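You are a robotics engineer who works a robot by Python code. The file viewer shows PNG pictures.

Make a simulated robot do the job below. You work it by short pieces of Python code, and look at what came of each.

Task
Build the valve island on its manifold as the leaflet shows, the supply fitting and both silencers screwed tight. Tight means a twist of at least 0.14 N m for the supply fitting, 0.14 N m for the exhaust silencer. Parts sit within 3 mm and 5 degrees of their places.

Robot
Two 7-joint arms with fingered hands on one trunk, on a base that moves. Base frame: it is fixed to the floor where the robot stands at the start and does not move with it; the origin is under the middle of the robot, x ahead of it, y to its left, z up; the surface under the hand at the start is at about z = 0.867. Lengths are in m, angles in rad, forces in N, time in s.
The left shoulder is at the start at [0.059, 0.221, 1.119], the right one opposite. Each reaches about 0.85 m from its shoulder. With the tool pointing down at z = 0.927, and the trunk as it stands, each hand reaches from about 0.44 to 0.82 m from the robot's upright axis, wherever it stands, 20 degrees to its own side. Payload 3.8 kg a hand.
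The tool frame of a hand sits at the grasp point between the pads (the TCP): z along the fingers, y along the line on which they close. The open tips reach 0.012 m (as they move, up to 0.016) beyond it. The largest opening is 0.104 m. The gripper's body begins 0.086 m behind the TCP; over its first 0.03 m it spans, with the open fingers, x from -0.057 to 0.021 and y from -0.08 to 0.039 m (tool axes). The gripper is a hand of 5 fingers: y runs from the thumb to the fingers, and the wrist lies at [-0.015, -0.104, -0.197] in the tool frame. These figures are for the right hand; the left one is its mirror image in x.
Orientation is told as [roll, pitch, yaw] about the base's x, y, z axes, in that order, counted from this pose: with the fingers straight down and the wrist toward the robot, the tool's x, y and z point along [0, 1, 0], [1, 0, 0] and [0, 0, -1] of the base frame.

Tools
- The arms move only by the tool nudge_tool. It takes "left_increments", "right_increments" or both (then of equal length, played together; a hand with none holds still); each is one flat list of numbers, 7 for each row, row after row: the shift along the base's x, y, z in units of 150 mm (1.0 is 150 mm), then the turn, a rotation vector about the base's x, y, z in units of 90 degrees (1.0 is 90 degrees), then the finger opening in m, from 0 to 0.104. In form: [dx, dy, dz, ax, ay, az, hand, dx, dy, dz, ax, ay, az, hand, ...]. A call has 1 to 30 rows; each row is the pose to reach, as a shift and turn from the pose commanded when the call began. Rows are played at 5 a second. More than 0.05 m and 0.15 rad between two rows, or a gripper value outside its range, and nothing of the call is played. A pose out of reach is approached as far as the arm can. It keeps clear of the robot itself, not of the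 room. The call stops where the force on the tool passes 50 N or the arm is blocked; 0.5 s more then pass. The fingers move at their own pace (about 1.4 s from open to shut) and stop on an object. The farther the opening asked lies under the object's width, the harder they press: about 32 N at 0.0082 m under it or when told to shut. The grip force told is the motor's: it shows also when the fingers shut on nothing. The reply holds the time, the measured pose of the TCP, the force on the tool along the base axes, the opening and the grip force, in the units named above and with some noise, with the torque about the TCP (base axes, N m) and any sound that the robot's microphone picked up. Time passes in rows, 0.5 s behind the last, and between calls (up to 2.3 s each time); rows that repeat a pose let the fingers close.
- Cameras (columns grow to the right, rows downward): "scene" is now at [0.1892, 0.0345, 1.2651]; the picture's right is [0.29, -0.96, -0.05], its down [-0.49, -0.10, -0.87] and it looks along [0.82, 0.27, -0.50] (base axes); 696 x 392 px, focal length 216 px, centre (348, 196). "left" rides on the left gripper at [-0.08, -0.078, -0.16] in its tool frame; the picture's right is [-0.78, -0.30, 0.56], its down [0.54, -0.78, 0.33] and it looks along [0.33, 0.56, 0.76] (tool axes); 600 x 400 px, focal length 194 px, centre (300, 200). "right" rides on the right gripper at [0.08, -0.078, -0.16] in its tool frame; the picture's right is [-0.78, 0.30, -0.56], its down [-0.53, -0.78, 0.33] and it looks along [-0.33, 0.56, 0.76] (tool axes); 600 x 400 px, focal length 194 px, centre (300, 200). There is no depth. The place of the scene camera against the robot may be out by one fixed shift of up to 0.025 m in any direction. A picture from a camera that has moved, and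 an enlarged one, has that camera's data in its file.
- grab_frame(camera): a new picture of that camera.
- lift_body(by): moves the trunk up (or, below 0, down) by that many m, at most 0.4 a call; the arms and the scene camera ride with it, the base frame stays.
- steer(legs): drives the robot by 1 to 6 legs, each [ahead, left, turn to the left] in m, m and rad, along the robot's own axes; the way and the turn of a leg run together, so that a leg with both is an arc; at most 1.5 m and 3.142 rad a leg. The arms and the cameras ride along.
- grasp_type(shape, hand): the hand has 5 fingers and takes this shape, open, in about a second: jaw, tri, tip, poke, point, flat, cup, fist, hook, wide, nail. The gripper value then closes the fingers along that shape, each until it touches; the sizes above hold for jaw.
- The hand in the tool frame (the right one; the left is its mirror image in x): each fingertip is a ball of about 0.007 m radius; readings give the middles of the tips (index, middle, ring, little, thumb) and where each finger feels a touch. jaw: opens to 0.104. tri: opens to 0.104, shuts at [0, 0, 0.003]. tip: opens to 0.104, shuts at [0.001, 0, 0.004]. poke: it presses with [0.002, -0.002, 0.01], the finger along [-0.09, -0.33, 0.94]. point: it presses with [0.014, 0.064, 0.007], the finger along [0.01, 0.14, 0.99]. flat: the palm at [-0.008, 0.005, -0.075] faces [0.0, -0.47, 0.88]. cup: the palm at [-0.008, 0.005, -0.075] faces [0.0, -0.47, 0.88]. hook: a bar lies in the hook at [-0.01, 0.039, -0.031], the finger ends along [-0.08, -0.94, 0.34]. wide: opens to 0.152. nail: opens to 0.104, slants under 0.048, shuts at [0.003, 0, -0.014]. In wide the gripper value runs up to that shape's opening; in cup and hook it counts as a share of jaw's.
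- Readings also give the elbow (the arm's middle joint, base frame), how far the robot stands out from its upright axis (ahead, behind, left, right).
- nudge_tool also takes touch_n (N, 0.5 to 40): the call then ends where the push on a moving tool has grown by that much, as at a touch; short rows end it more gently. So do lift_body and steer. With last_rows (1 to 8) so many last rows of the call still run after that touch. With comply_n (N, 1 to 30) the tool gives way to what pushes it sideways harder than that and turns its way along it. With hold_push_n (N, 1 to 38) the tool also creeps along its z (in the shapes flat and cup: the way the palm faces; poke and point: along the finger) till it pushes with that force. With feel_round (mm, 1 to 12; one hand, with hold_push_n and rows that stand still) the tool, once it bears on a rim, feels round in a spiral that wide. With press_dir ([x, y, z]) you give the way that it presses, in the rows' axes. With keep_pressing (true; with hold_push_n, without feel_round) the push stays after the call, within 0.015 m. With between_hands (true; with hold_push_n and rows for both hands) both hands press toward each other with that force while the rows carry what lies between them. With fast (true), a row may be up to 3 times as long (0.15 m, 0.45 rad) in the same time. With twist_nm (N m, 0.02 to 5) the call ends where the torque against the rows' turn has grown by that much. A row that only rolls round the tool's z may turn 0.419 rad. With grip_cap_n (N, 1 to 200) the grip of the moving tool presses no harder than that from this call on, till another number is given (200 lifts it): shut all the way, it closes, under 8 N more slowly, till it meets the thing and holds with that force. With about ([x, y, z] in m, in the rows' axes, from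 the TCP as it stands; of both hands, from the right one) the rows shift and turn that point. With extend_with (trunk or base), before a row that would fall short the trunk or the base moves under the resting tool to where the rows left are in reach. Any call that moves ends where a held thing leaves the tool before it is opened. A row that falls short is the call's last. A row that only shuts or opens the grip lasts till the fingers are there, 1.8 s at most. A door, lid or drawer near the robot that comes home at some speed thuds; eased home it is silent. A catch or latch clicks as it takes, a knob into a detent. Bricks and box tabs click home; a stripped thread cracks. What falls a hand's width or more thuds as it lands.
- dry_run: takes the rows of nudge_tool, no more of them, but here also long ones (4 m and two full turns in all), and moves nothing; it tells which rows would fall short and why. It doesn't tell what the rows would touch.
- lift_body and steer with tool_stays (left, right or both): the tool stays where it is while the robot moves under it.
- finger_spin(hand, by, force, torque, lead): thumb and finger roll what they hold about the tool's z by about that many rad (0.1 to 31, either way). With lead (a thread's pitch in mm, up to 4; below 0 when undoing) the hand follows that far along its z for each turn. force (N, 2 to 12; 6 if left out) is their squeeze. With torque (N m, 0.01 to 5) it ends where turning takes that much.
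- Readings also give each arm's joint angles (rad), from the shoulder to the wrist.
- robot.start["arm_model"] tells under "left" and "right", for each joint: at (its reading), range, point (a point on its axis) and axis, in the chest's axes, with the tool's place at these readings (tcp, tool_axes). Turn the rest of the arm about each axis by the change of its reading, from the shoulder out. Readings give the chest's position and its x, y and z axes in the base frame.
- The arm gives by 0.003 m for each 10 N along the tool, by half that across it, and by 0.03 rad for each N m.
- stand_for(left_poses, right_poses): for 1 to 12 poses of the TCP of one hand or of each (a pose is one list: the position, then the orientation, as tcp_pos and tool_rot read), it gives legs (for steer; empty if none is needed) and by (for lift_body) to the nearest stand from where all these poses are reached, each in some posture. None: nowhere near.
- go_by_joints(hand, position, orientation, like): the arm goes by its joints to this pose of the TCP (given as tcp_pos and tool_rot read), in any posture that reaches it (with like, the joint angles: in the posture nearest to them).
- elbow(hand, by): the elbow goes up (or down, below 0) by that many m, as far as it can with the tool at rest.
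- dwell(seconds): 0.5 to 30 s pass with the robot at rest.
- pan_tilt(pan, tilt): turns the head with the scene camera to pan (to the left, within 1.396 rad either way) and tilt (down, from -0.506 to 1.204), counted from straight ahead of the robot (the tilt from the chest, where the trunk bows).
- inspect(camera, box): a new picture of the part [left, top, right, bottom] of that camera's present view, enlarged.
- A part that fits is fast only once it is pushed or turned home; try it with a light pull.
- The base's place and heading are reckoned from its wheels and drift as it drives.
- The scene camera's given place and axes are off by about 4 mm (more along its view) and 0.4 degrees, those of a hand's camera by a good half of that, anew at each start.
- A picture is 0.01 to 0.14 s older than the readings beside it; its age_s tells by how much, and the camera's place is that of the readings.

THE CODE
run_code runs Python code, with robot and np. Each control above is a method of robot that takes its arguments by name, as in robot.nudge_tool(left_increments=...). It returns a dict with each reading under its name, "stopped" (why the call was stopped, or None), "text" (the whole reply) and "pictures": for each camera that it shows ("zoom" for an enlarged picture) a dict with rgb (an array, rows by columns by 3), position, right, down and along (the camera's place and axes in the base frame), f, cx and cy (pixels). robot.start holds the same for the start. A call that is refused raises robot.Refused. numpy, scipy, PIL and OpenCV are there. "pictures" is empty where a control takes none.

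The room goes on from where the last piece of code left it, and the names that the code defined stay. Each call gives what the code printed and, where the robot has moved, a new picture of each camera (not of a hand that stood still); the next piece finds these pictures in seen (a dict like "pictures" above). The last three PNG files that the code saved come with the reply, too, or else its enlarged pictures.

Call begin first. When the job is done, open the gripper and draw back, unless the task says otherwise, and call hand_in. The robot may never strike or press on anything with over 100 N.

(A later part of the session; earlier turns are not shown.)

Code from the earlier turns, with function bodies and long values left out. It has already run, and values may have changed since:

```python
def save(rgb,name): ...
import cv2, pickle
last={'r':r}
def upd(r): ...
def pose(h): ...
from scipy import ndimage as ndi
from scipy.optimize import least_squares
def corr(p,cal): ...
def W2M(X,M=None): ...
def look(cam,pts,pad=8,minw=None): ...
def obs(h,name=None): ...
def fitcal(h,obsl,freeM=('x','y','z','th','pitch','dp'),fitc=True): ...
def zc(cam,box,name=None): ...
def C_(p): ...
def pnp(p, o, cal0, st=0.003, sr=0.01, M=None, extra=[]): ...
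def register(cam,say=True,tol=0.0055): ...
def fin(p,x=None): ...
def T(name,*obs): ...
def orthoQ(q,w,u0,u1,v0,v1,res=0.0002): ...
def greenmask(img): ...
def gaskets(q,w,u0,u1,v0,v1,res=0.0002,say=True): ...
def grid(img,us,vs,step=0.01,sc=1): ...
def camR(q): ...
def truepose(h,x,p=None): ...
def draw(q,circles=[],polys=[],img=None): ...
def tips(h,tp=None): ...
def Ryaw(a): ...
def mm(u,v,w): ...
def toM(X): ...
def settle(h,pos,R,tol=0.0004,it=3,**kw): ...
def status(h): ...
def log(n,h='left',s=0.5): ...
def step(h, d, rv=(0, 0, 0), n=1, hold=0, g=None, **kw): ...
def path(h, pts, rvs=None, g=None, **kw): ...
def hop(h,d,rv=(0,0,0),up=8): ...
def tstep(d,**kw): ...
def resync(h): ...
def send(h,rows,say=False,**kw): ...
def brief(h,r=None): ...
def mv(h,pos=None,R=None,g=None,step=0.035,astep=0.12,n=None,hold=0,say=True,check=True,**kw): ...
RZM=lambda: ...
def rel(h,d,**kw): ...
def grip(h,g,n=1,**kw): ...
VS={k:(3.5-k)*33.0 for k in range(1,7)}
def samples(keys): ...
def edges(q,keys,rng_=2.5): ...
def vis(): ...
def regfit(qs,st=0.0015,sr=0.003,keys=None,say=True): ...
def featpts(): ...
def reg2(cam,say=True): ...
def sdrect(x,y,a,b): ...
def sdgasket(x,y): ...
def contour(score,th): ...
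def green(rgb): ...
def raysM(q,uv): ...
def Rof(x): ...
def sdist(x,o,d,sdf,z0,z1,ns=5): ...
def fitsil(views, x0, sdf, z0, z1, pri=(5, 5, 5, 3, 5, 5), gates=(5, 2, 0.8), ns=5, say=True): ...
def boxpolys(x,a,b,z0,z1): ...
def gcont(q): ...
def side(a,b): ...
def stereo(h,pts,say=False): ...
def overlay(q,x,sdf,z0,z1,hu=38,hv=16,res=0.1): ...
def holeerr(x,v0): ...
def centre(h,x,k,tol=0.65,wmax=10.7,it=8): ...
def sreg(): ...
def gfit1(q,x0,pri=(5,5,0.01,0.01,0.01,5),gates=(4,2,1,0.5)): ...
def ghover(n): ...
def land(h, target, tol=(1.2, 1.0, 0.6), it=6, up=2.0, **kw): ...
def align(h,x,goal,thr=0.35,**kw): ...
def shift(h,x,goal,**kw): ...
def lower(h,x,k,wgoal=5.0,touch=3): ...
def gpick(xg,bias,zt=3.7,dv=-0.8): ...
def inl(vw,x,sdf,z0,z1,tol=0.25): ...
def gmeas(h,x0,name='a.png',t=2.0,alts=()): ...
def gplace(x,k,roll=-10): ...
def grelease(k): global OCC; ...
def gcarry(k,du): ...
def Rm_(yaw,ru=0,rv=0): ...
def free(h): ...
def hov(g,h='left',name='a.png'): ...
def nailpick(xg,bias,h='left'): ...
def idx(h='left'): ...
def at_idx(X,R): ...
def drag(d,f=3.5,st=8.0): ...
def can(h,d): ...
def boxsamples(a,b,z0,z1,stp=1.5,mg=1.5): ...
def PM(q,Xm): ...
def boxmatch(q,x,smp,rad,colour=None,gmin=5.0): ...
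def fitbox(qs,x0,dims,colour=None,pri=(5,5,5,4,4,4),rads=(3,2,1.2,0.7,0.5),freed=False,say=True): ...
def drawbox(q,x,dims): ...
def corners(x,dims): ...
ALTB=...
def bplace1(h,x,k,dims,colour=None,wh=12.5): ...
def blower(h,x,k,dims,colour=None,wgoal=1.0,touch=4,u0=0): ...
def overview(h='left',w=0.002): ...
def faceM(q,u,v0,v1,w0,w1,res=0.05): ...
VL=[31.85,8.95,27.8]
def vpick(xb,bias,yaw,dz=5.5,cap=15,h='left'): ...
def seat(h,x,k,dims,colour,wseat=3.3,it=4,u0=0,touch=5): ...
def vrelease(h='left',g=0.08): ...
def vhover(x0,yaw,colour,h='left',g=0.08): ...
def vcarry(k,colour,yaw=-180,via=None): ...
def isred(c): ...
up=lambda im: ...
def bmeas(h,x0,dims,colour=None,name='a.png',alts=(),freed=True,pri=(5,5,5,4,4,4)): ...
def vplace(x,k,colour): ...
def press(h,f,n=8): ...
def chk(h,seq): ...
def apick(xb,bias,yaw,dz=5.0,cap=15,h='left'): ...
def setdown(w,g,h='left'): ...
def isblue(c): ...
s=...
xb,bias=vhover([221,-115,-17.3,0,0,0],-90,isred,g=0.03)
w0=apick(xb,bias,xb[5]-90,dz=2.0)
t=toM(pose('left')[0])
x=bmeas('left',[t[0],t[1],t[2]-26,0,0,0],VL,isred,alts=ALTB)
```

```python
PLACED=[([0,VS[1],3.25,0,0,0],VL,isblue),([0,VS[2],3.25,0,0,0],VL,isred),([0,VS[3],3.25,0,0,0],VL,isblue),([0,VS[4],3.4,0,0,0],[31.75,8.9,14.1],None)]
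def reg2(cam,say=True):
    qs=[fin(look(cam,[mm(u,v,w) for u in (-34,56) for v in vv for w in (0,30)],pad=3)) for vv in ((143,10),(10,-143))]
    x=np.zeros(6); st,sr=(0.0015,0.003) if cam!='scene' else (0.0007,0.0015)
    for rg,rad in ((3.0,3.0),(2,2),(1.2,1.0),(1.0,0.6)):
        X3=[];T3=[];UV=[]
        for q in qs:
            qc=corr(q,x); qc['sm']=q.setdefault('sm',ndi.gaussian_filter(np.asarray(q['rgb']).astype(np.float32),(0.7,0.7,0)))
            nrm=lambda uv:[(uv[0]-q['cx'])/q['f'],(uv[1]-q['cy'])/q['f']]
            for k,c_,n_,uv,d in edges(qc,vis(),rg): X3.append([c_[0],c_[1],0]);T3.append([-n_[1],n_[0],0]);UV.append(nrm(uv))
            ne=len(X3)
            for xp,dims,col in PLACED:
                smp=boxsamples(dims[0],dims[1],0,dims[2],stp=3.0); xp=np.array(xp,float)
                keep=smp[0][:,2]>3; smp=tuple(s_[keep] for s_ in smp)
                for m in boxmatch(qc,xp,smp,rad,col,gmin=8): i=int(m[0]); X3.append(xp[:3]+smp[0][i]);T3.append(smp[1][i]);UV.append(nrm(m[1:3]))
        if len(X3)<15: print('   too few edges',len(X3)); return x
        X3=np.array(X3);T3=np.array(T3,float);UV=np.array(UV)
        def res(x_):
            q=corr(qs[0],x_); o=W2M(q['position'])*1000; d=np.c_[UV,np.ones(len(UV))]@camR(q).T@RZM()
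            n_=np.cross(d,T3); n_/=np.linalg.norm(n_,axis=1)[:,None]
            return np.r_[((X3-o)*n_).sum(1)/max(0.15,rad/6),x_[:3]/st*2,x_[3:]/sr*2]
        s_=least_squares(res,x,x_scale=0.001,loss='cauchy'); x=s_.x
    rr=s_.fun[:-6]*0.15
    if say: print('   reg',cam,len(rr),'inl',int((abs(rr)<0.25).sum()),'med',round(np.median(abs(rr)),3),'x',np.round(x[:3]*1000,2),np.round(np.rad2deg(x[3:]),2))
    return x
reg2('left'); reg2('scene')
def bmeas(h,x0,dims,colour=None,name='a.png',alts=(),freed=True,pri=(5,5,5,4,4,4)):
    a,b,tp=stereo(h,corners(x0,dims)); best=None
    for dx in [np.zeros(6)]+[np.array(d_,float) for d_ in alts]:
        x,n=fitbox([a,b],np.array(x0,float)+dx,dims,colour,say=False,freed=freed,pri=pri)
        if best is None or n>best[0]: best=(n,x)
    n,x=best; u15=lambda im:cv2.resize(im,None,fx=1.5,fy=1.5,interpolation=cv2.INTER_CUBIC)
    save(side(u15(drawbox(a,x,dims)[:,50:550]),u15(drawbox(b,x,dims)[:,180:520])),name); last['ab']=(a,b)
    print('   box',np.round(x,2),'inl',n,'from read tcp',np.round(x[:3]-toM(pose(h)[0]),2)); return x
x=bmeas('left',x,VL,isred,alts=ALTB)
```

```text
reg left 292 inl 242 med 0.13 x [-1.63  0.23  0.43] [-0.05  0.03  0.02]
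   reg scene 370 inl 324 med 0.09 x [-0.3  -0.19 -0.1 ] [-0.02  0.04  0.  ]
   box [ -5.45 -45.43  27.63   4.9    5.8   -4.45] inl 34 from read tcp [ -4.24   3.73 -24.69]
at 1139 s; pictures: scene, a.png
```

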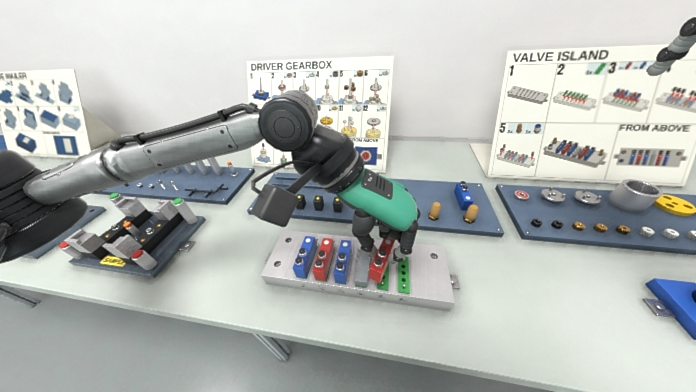

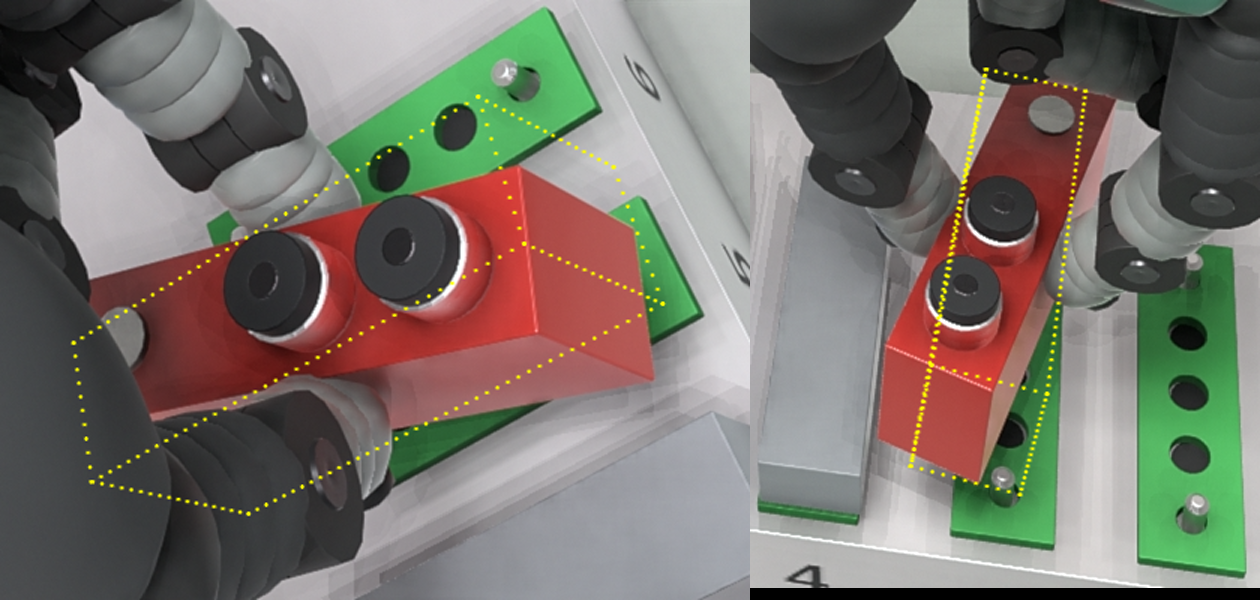

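```python
brief('left'); print(last['r']['left_fingertips'])
grip('left',0.0,n=3,grip_cap_n=8); print(last['r']['left_fingertips'])
ALTY=[(0,0,0,0,0,-7),(0,0,0,0,0,-14),(0,0,0,0,0,-21),(0,0,0,0,8,-21),(0,0,0,0,8,-14),(0,0,0,0,0,7),(0,0,0,0,0,14)]
x=bmeas('left',[-6,-47,26,0,4,0],VL,isred,alts=ALTY)
x=bmeas('left',x,VL,isred,alts=ALTB)
```

```text
l t=1136 M[ -1.2 -49.2  52.3] rot[ -0.3  -0.1 -90. ] F[-0.02, 0.03, -0.83] gap 14.1 grip 14.7 q[ 1.5  1.  -1.3  2.2  1.7 -1.1 -0.3] elb 1.08 | left_touch: [[-0.001, 0.0071, 0.0037], -, -, -, [-0.0023, -0.0108, 0.0028]]
[[-0.0012, 0.0116, 0.004], [0.0079, -0.0021, -0.0587], [0.0245, -0.0041, -0.065], [0.0374, -0.0066, -0.0704], [-0.0011, -0.0157, 0.0029]]
l t=1142 M[ -1.2 -49.2  52.3] rot[ -0.3  -0.1 -90. ] F[0.19, -0.29, -0.79] gap 14.6 grip 7.9 q[ 1.5  1.  -1.3  2.2  1.7 -1.1 -0.3] elb 1.08 | left_touch: [[-0.0023, 0.0069, 0.0039], -, -, -, [-0.0033, -0.0109, 0.0031]]
[[-0.0016, 0.0118, 0.0042], [0.0079, -0.0021, -0.0587], [0.0245, -0.0041, -0.065], [0.0374, -0.0066, -0.0704], [-0.0041, -0.0161, 0.0029]]
   box [ -4.37 -46.64  27.93   0.76   1.36  -0.52] inl 230 from read tcp [ -3.16   2.52 -24.39]
   box [ -4.13 -46.65  27.79   0.68   0.91  -0.69] inl 233 from read tcp [ -2.92   2.51 -24.53]
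at 1150 s; pictures: scene, a.png
```

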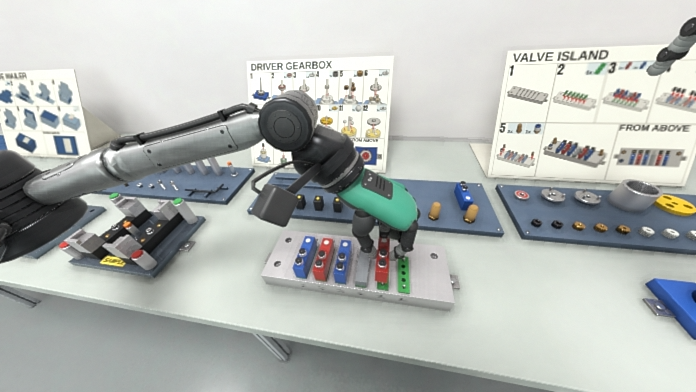

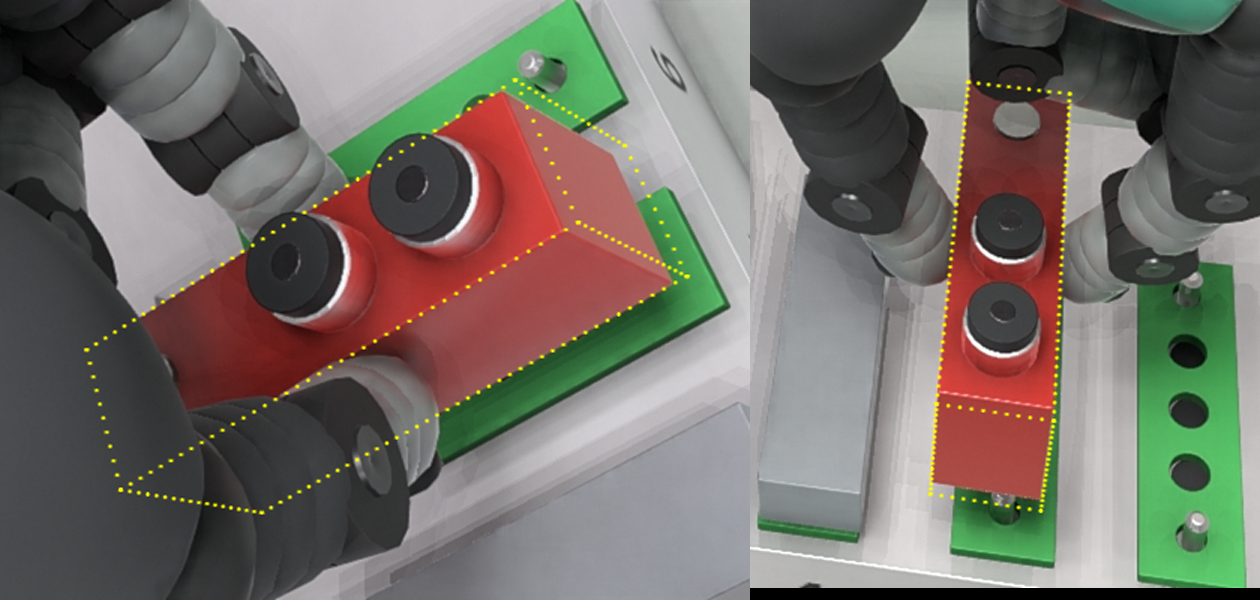

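```python
def fitbox(qs,x0,dims,colour=None,pri=(5,5,5,4,4,4),rads=(3,2,1.2,0.7,0.5),freed=False,say=True,dpri=(0.02,0.2,0.2)):
    x0=np.array(x0,float); x=x0.copy(); dims=np.array(dims,float); d0=dims.copy()
    for rad in rads:
        smp=boxsamples(dims[0],dims[1],0,dims[2]); ms=[boxmatch(q,x,smp,rad,colour) for q in qs]; dc=dims.copy()
        def res(y):
            sc=y[6:9]/dc if freed else 1; R=Rof(y); o=[]
            for q,m in zip(qs,ms):
                uv=PM(q,y[:3]+(smp[0][m[:,0].astype(int)]*sc)@R.T); o.append(((uv-m[:,1:3])*m[:,3:5]).sum(1)/m[:,5])
            return np.r_[np.concatenate(o)/(rad/5),(y[:6]-x0)/np.array(pri),(y[6:9]-d0)/np.array(dpri)]
        def loss(z):
            rho=np.vstack([np.log1p(z),1/(1+z),-1/(1+z)**2]); rho[0,-9:]=z[-9:]; rho[1,-9:]=1; rho[2,-9:]=0; return rho
        s=least_squares(res,np.r_[x,dims],loss=loss); x=s.x[:6]
        if freed: dims=s.x[6:9]
    rr=s.fun[:-9]*rad/5; n=int((abs(rr)<0.2).sum())
    if say: print('   box',np.round(x,2),'n',[len(m) for m in ms],'inl',n,'med %.3f'%np.median(abs(rr)),np.round(dims,2) if freed else '')
    return x,n
x=bmeas('left',x+[2,0,0,0,0,0],VL,isred,alts=ALTB)
x=bmeas('left',x,VL,isred,alts=ALTB[4:6])
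```

```text
box [ -2.74 -46.4   27.86   2.5    0.37  -3.16] inl 229 from read tcp [ -1.53   2.76 -24.46]
   box [ -2.29 -46.42  28.01   2.94   0.54  -0.09] inl 229 from read tcp [ -0.98   2.72 -24.31]
at 1161 s; pictures: scene, a.png
```

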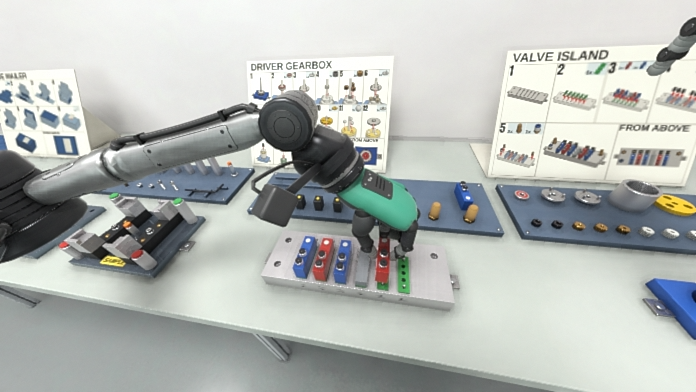

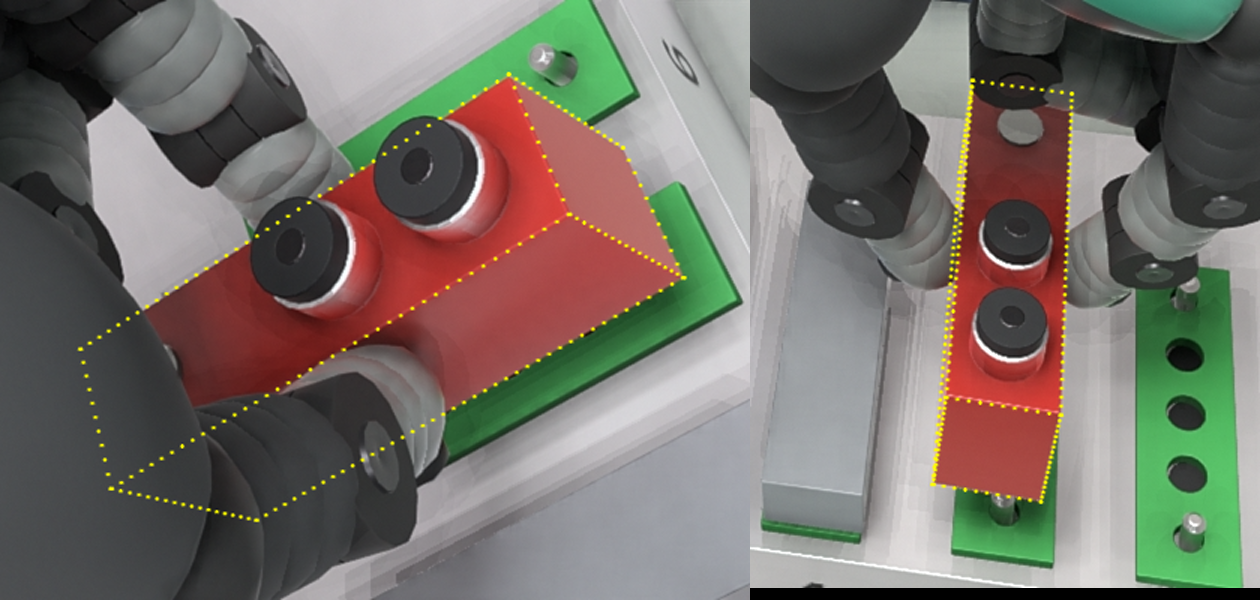

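```python
xm=np.array([-2.4,-46.4,27.9,2.6,0.5,-0.5])
align('left',xm,[0,VS[5],13,0,0,0],step=0.004,say=False)
x=bmeas('left',[0,VS[5],13,0,0,0],VL,isred,alts=ALTB[2:6]+[(0,0,0,0,0,-5),(0,0,0,0,0,5)])
last['dz']=toM(pose('left')[0])[2]-x[2]
if abs(x[5])<2: x=blower('left',x,5,VL,isred,wgoal=1.3,touch=4)
```

```text
box [ -1.09 -50.09  12.88  -0.65   0.69  -1.4 ] inl 238 from read tcp [ -0.93   1.12 -25.14]
l t=1172 M[ -0.2 -50.6  29. ] rot[  0.3  -2.5 -89.5] F[2.0, 0.7, 3.7] gap 13.8 grip 7.8 q[ 1.5  1.  -1.3  2.2  1.7 -1.  -0.3] elb 1.07 | left_touch: [[-0.0008, 0.0084, 0.0027], -, -, -, [-0.0011, -0.0099, 0.0039]]
   box [ -0.64 -49.54   3.76  -0.03  -0.17  -0.51] inl 229 from read tcp [ -0.46   1.06 -25.26]
at 1174 s; pictures: scene, left, a.png
```

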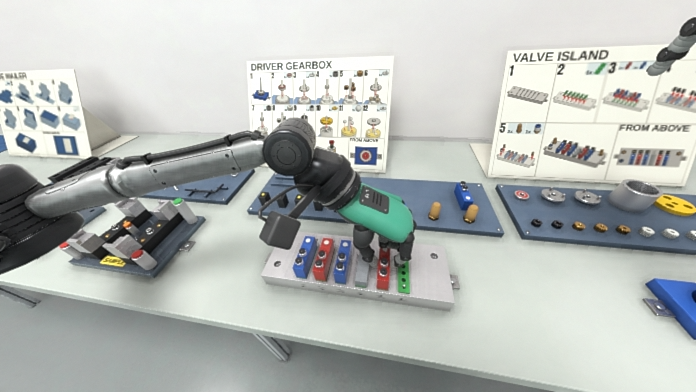

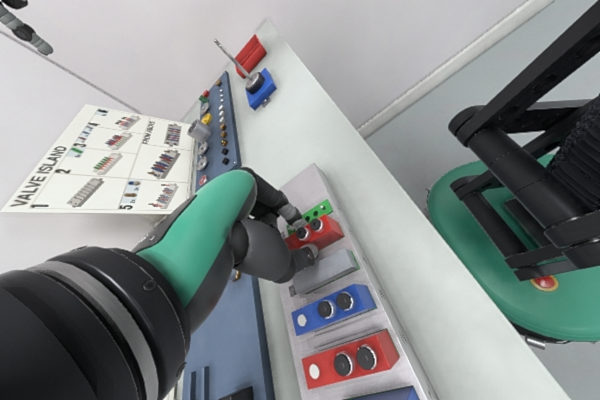

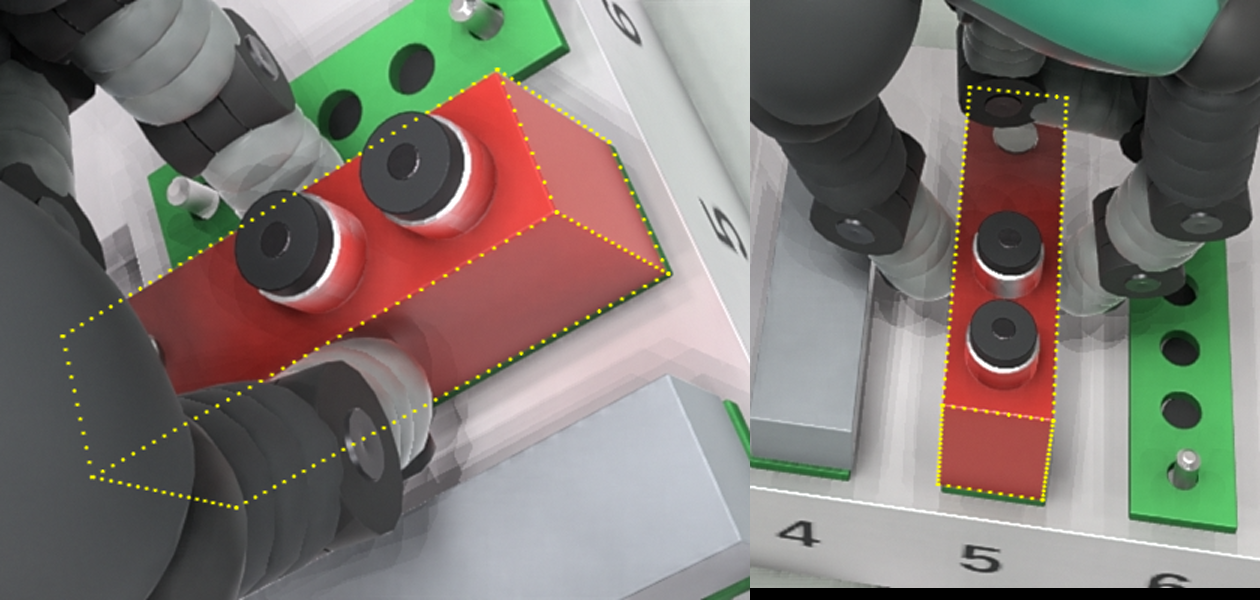

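```python
s=press('left',6.5)
if not s: s=press('left',9)
grip('left',0.024,n=2); print(s,free('left'))
```

```text
l t=1178 M[  0.1 -50.8  28.5] rot[  0.3  -2.6 -89.6] F[1.64, 1.4, 5.39] gap 14.4 grip 8.2 q[ 1.5  1.  -1.3  2.2  1.7 -1.  -0.3] elb 1.07 | heard: snap | left_touch: [[-0.0007, 0.0072, 0.0032], -, -, -, [-0.0012, -0.0098, 0.003]]
l t=1181 M[  0.3 -49.8  28.5] rot[  0.3  -2.5 -89.5] F[0.0, 0.16, 0.11] gap 24.7 grip 0.0 q[ 1.5  1.  -1.3  2.2  1.7 -1.  -0.3] elb 1.08
True True
at 1181 s; pictures: scene, left
```

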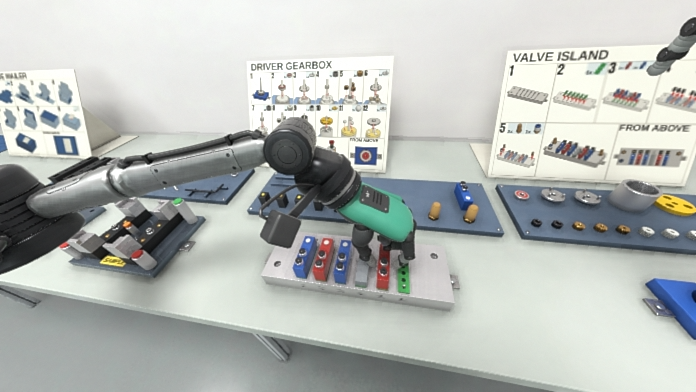

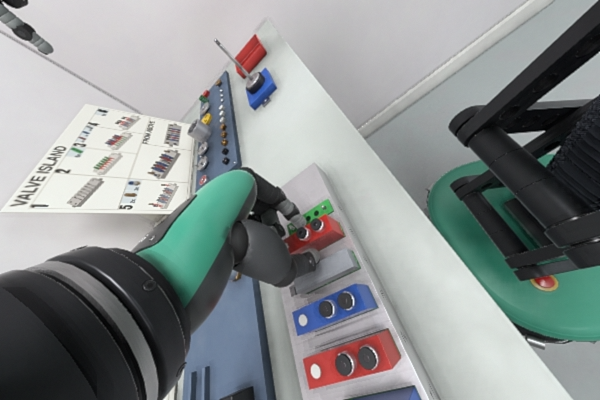

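```python
rel('left',(0,0,24),step=0.008,say=False); rel('left',(0,0,45),step=0.015,say=False)
PLACED.append(([0,VS[5],3.25,0,0,0],VL,isred))
xb,bias=vhover([211.8,-218.3,-17.5,0,0,3.2],-86.8,isblue,g=0.03)
```

```text
l t=1189 M[ 211.5 -218.9   48. ] rot[ -0.2   0.1 -86.9] F[-0.3, 0.1, -0.6] gap 29.7 grip 0.0 q[ 1.7  0.1 -1.3  0.9  1.7 -1.2 -0.7] elb 1.10
Traceback (most recent call last):
  File "code103", line 7, in vhover
    a,b,tp=stereo(h,corners(x0,VL)); bias=tp[0]-pose(h)[0]
           ~~~~~~^^^^^^^^^^^^^^^^^^
  File "code46", line 45, in stereo
    xl=reg2(h,say); xs=reg2('scene',say); tp=truepose(h,xl)
  File "code122", line 16, in reg2
    for m in boxmatch(qc,xp,smp,rad,col,gmin=8): i=int(m[0]); X3.append(xp[:3]+smp[0][i]);T3.append(smp[1][i]);UV.append(nrm(m[1:3]))
             ~~~~~~~~^^^^^^^^^^^^^^^^^^^^^^^^^^
  File "code93", line 20, in boxmatch
    ok&=(pts[...,0].min((1,2))>0)&(pts[...,1].min((1,2))>0)&(pts[...,0].max((1,2))<W-1)&(pts[...,1].max((1,2))<H-1)
         ~~~~~~~~~~~~~~^^^^^^^
ValueError: zero-size array to reduction operation minimum which has no identity
at 1190 s; pictures: scene, left, 2615_zoom.png, 2617_zoom.png
```

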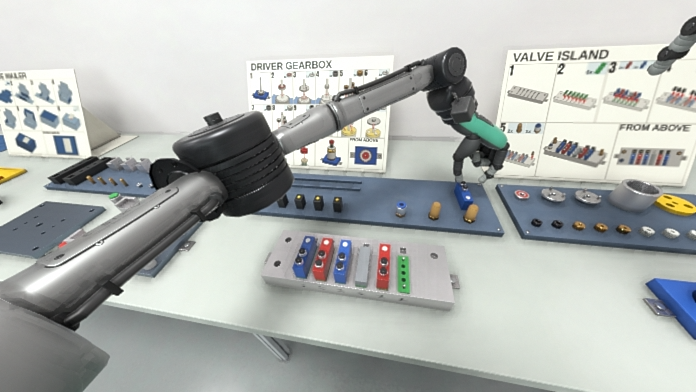

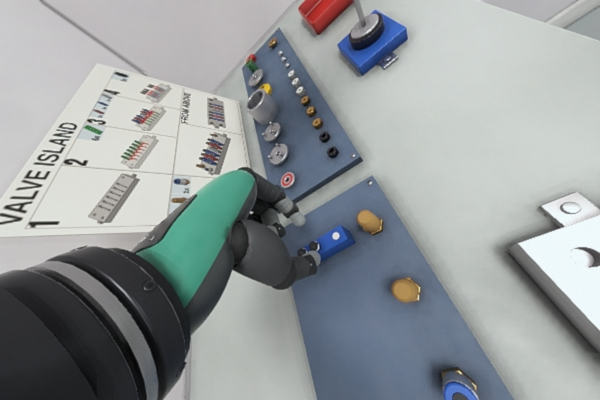

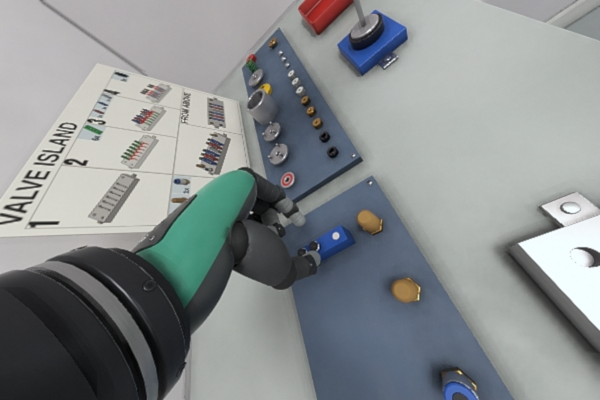

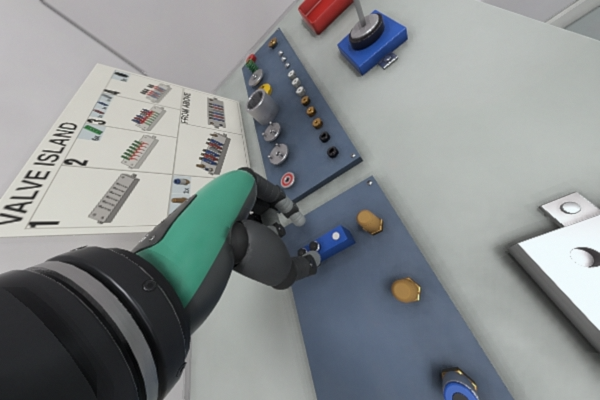

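```python
_bm=boxmatch
def boxmatch(q,x,smp,rad,colour=None,gmin=5.0):
    X=x[:3]+smp[0]@Rof(x).T
    if ((X-W2M(q['position'])*1000)@(RZM().T@q['along'])).min()<60: return np.zeros((0,6))
    return _bm(q,x,smp,rad,colour,gmin)
def vlook(x0,colour,h='left'):
    upd(robot.dwell(seconds=0.5)); a=fin(look(h,corners(x0,VL),pad=8))
    xb,n=fitbox([a],x0,VL,colour,pri=(5,5,1,0.3,0.3,5),rads=(5,3,2,1.2,0.7,0.5))
    save(drawbox(a,xb,VL),'a.png'); return xb,np.zeros(3)
def vhover(x0,yaw,colour,h='left',g=0.08):
    mv(h,mm(x0[0],x0[1],85),R=Ryaw(yaw),g=g,say=False); mv(h,mm(x0[0],x0[1],50),step=0.015)
    return vlook(x0,colour,h)
xb,bias=vlook([211.8,-218.3,-17.5,0,0,3.2],isblue)
assert np.hypot(xb[0]-211.8,xb[1]+218.3)<4
w0=apick(xb,bias,xb[5]-90,dz=3.0,cap=8)
mv('left',mm(222,-185,w0+14),step=0.012,say=False)
setdown(w0,0.034)
xb,bias=vhover([222,-185,-17.3,0,0,3],3,isblue)
```

```text
box [ 212.84 -216.76  -18.2    -0.13   -0.      3.22] n [131] inl 127 med 0.020 
   land 0 [ 0.5 -0.9 -0.9]
l t=1197 M[ 213.8 -216.2    7.7] rot[ -0.1   0.1 -86.9] F[-0.02, -0.11, 0.07] gap 13.2 grip 7.8 q[ 1.6  0.1 -1.3  0.9  1.7 -1.1 -0.7] elb 1.08 | left_touch: [[-0.0013, 0.0074, 0.0037], -, -, -, [0.0001, -0.011, 0.0033]]
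l t=1199 M[ 214.  -217.9   27.2] rot[ -0.1   0.1 -86.9] F[0.28, 0.23, -0.58] gap 13.2 grip 7.8 q[ 1.6  0.1 -1.3  0.9  1.7 -1.2 -0.7] elb 1.09 | left_touch: [[-0.0013, 0.0071, 0.004], -, -, -, [-0.001, -0.0104, 0.0027]]
l t=1203 M[ 221.  -184.9    8.1] rot[ -0.1   0.1 -86.9] F[0.8, 0.3, -0.5] gap 13.1 grip 8.2 q[ 1.6  0.2 -1.3  0.9  1.7 -1.2 -0.7] elb 1.07 STOPPED: stopped in row 9 (left hand): the force on the tool changed by as much as was asked; the commanded pose now lies on the row's line, as far along as the tool got | left_touch: [[-0.0005, 0.0077, 0.004], -, -, -, [-0.0006, -0.0097, 0.0032]]
l t=1205 M[ 221.2 -185.     7.6] rot[ -0.1   0.1 -86.9] F[-0.22, -0.08, 0.17] gap 34.0 grip 0.0 q[ 1.6  0.2 -1.3  0.9  1.7 -1.2 -0.7] elb 1.07
l t=1212 M[ 222.1 -186.8   50. ] rot[ 0.2 -0.4  3.2] F[-0.5, -0.3, 0.0] gap 80.8 grip 0.0 q[ 1.8  0.1 -1.6  1.3  1.  -1.4  1.4] elb 1.14
   box [ 220.97 -184.51  -17.97    0.27   -0.17    2.25] n [181] inl 166 med 0.056
at 1212 s; pictures: scene, left, a.png
```

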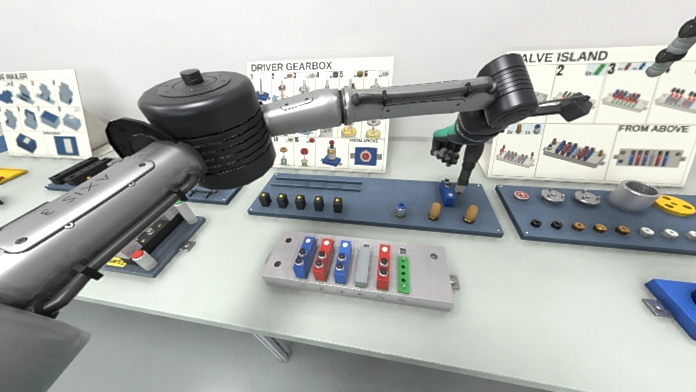

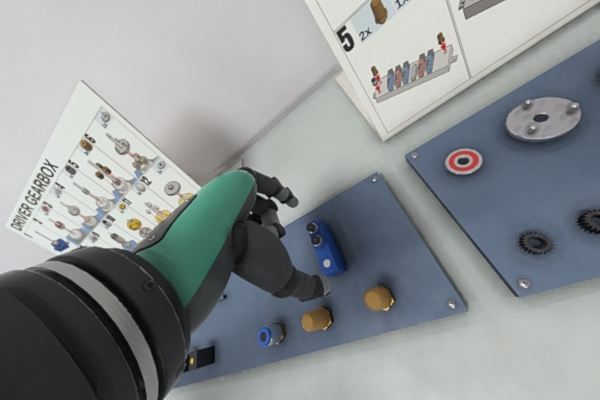

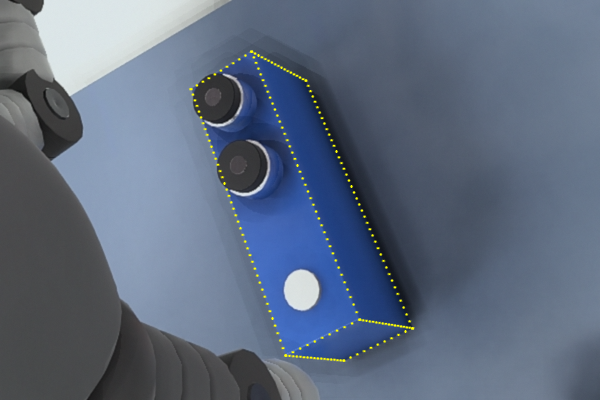

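```python
vpick(xb,bias,xb[5])
x=vcarry(6,isblue,via=(130,-120,85,-85))
```

```text
land 0 [ 0.2 -0.4  0.9]
l t=1219 M[ 221.1 -184.5    3.5] rot[0.1 0.2 2.2] F[0.15, -0.03, -0.01] gap 58.8 grip 15.0 q[ 1.7  0.1 -1.6  1.3  0.9 -1.4  1.4] elb 1.12 | left_touch: [[0.0003, 0.0327, 0.0038], -, -, -, [0.0003, -0.0311, 0.0031]]
l t=1221 M[ 221.8 -184.2   24.2] rot[0.1 0.2 2.2] F[-0.3, 0.18, -0.68] gap 58.5 grip 15.4 q[ 1.8  0.1 -1.6  1.3  1.  -1.4  1.4] elb 1.13 | left_touch: [[0.0002, 0.0328, 0.0046], -, -, -, [0.0007, -0.0308, 0.0029]]
l t=1232 M[ -2.7 -83.8  44.9] rot[   0.    -0.2 -180. ] F[-0.5, 0.6, -0.3] gap 58.4 grip 15.2 q[ 1.7  0.4 -1.5  1.6  2.2 -1.8 -1.7] elb 1.11 | left_touch: [[-0.0012, 0.0334, 0.0041], -, -, -, [-0.0005, -0.0307, 0.0035]]
   box [ -4.61 -82.2   23.2    1.13  -0.08  -0.03] inl 166 from read tcp [ -1.82   1.63 -21.72]
at 1235 s; pictures: scene, left, a.png
```

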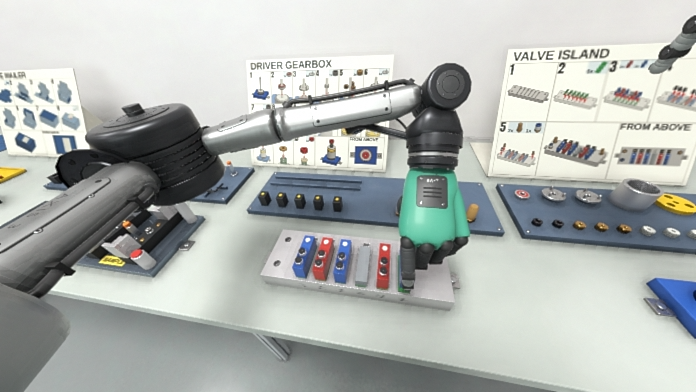

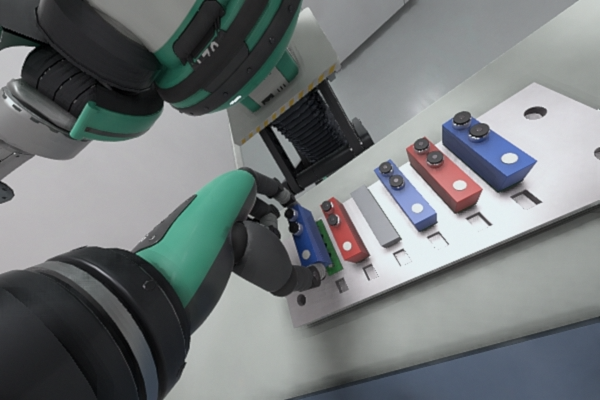

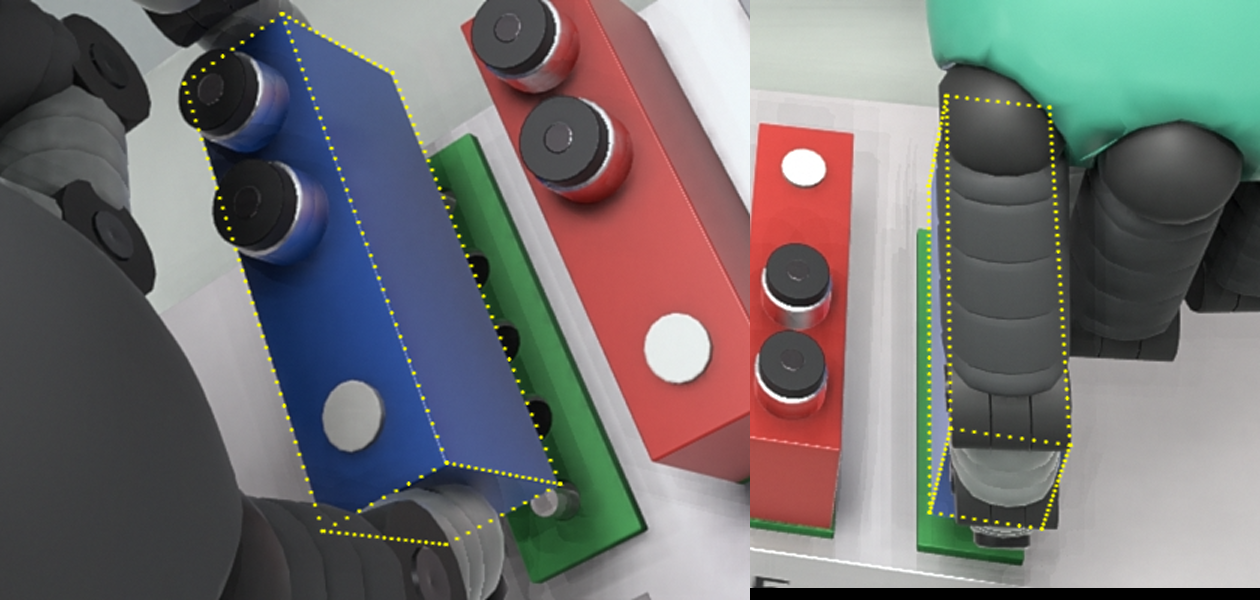

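```python
import inspect as _i
x=vplace(x,6,isblue)
```

```text
box [  0.66 -84.88  11.44   0.04  -0.11  -1.69] inl 164 from read tcp [ -2.45  -0.7  -22.58]
l t=1245 M[  2.7 -82.5  25.6] rot[  -0.1   -0.3 -180. ] F[1.5, -0.8, 2.6] gap 57.7 grip 15.0 q[ 1.7  0.4 -1.5  1.6  2.1 -1.8 -1.8] elb 1.10 | left_touch: [[-0.0013, 0.0332, 0.004], -, -, -, [0.0006, -0.0293, 0.003]]
   box [ -0.13 -81.91   3.07   0.53   0.05   0.09] inl 154 from read tcp [ -2.75   0.59 -22.65]
at 1248 s; pictures: scene, left, a.png
```

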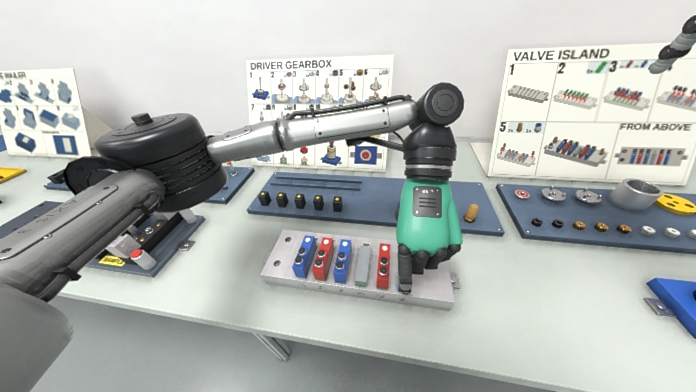

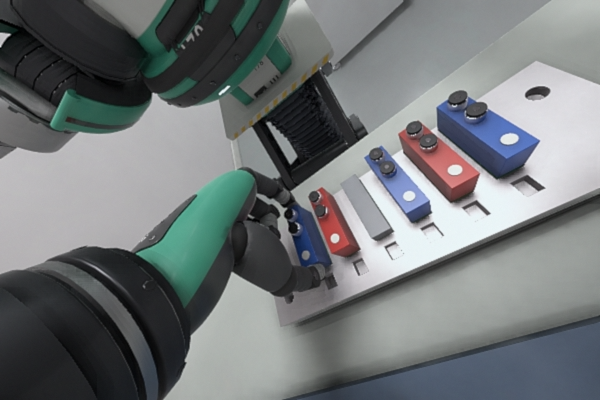

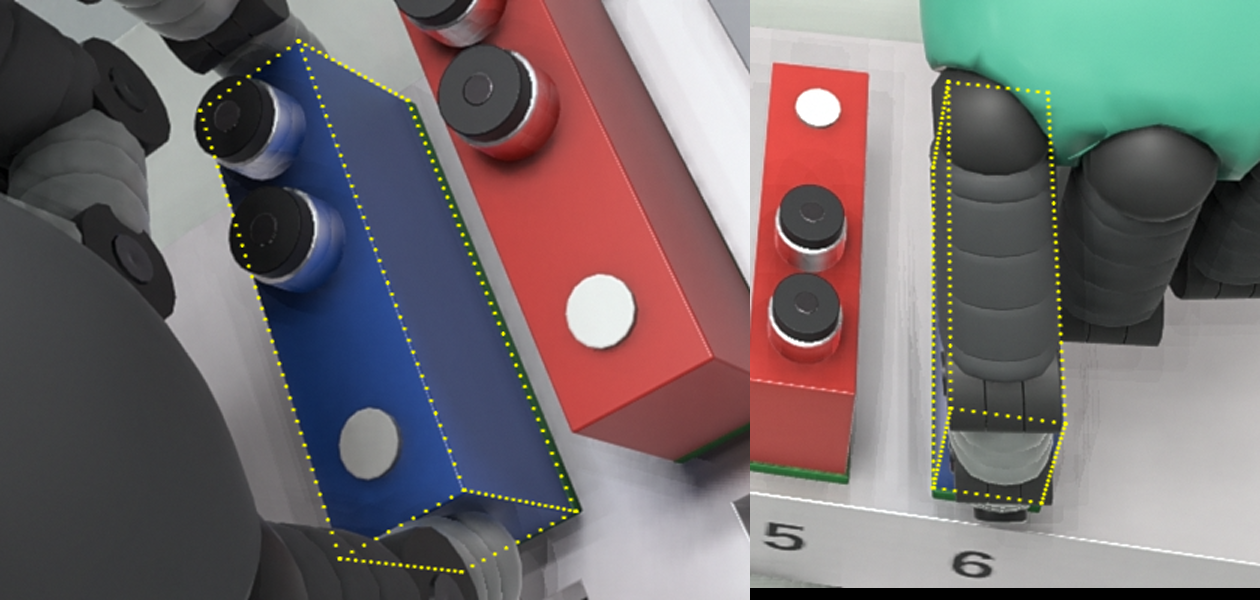

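```python
s=press('left',7); print(s, last['r']['text'][-400:])
```

```text
l t=1251 M[  2.3 -82.8  25.7] rot[   0.1   -0.1 -180. ] F[1.94, -1.83, 6.09] gap 58.5 grip 15.0 q[ 1.7  0.4 -1.5  1.6  2.1 -1.8 -1.8] elb 1.09 | heard: snap | left_touch: [[-0.0014, 0.0329, 0.0046], -, -, -, [0.0, -0.0311, 0.0026]]
True _elbow: [0.2915, -0.3968, 1.1879]
left joints allow a turn about the tool's z of: [1.396, -4.363]
trunk travel left (down, up): [-0.198, 0.259]
robot x, y, heading: [0.0826, 0.069, 0.004]
stands out: [0.567, 0.379, 0.377, 0.537]
chest position: [0.1025, 0.0688, 1.1233]
chest axes: [[0.9844, 0.0043, -0.1757], [-0.0043, 1.0, 0.0003], [0.1757, 0.0004, 0.9844]]
head pan, tilt: [0.3, 0.552]
heard: snap
at 1251 s; pictures: scene
```

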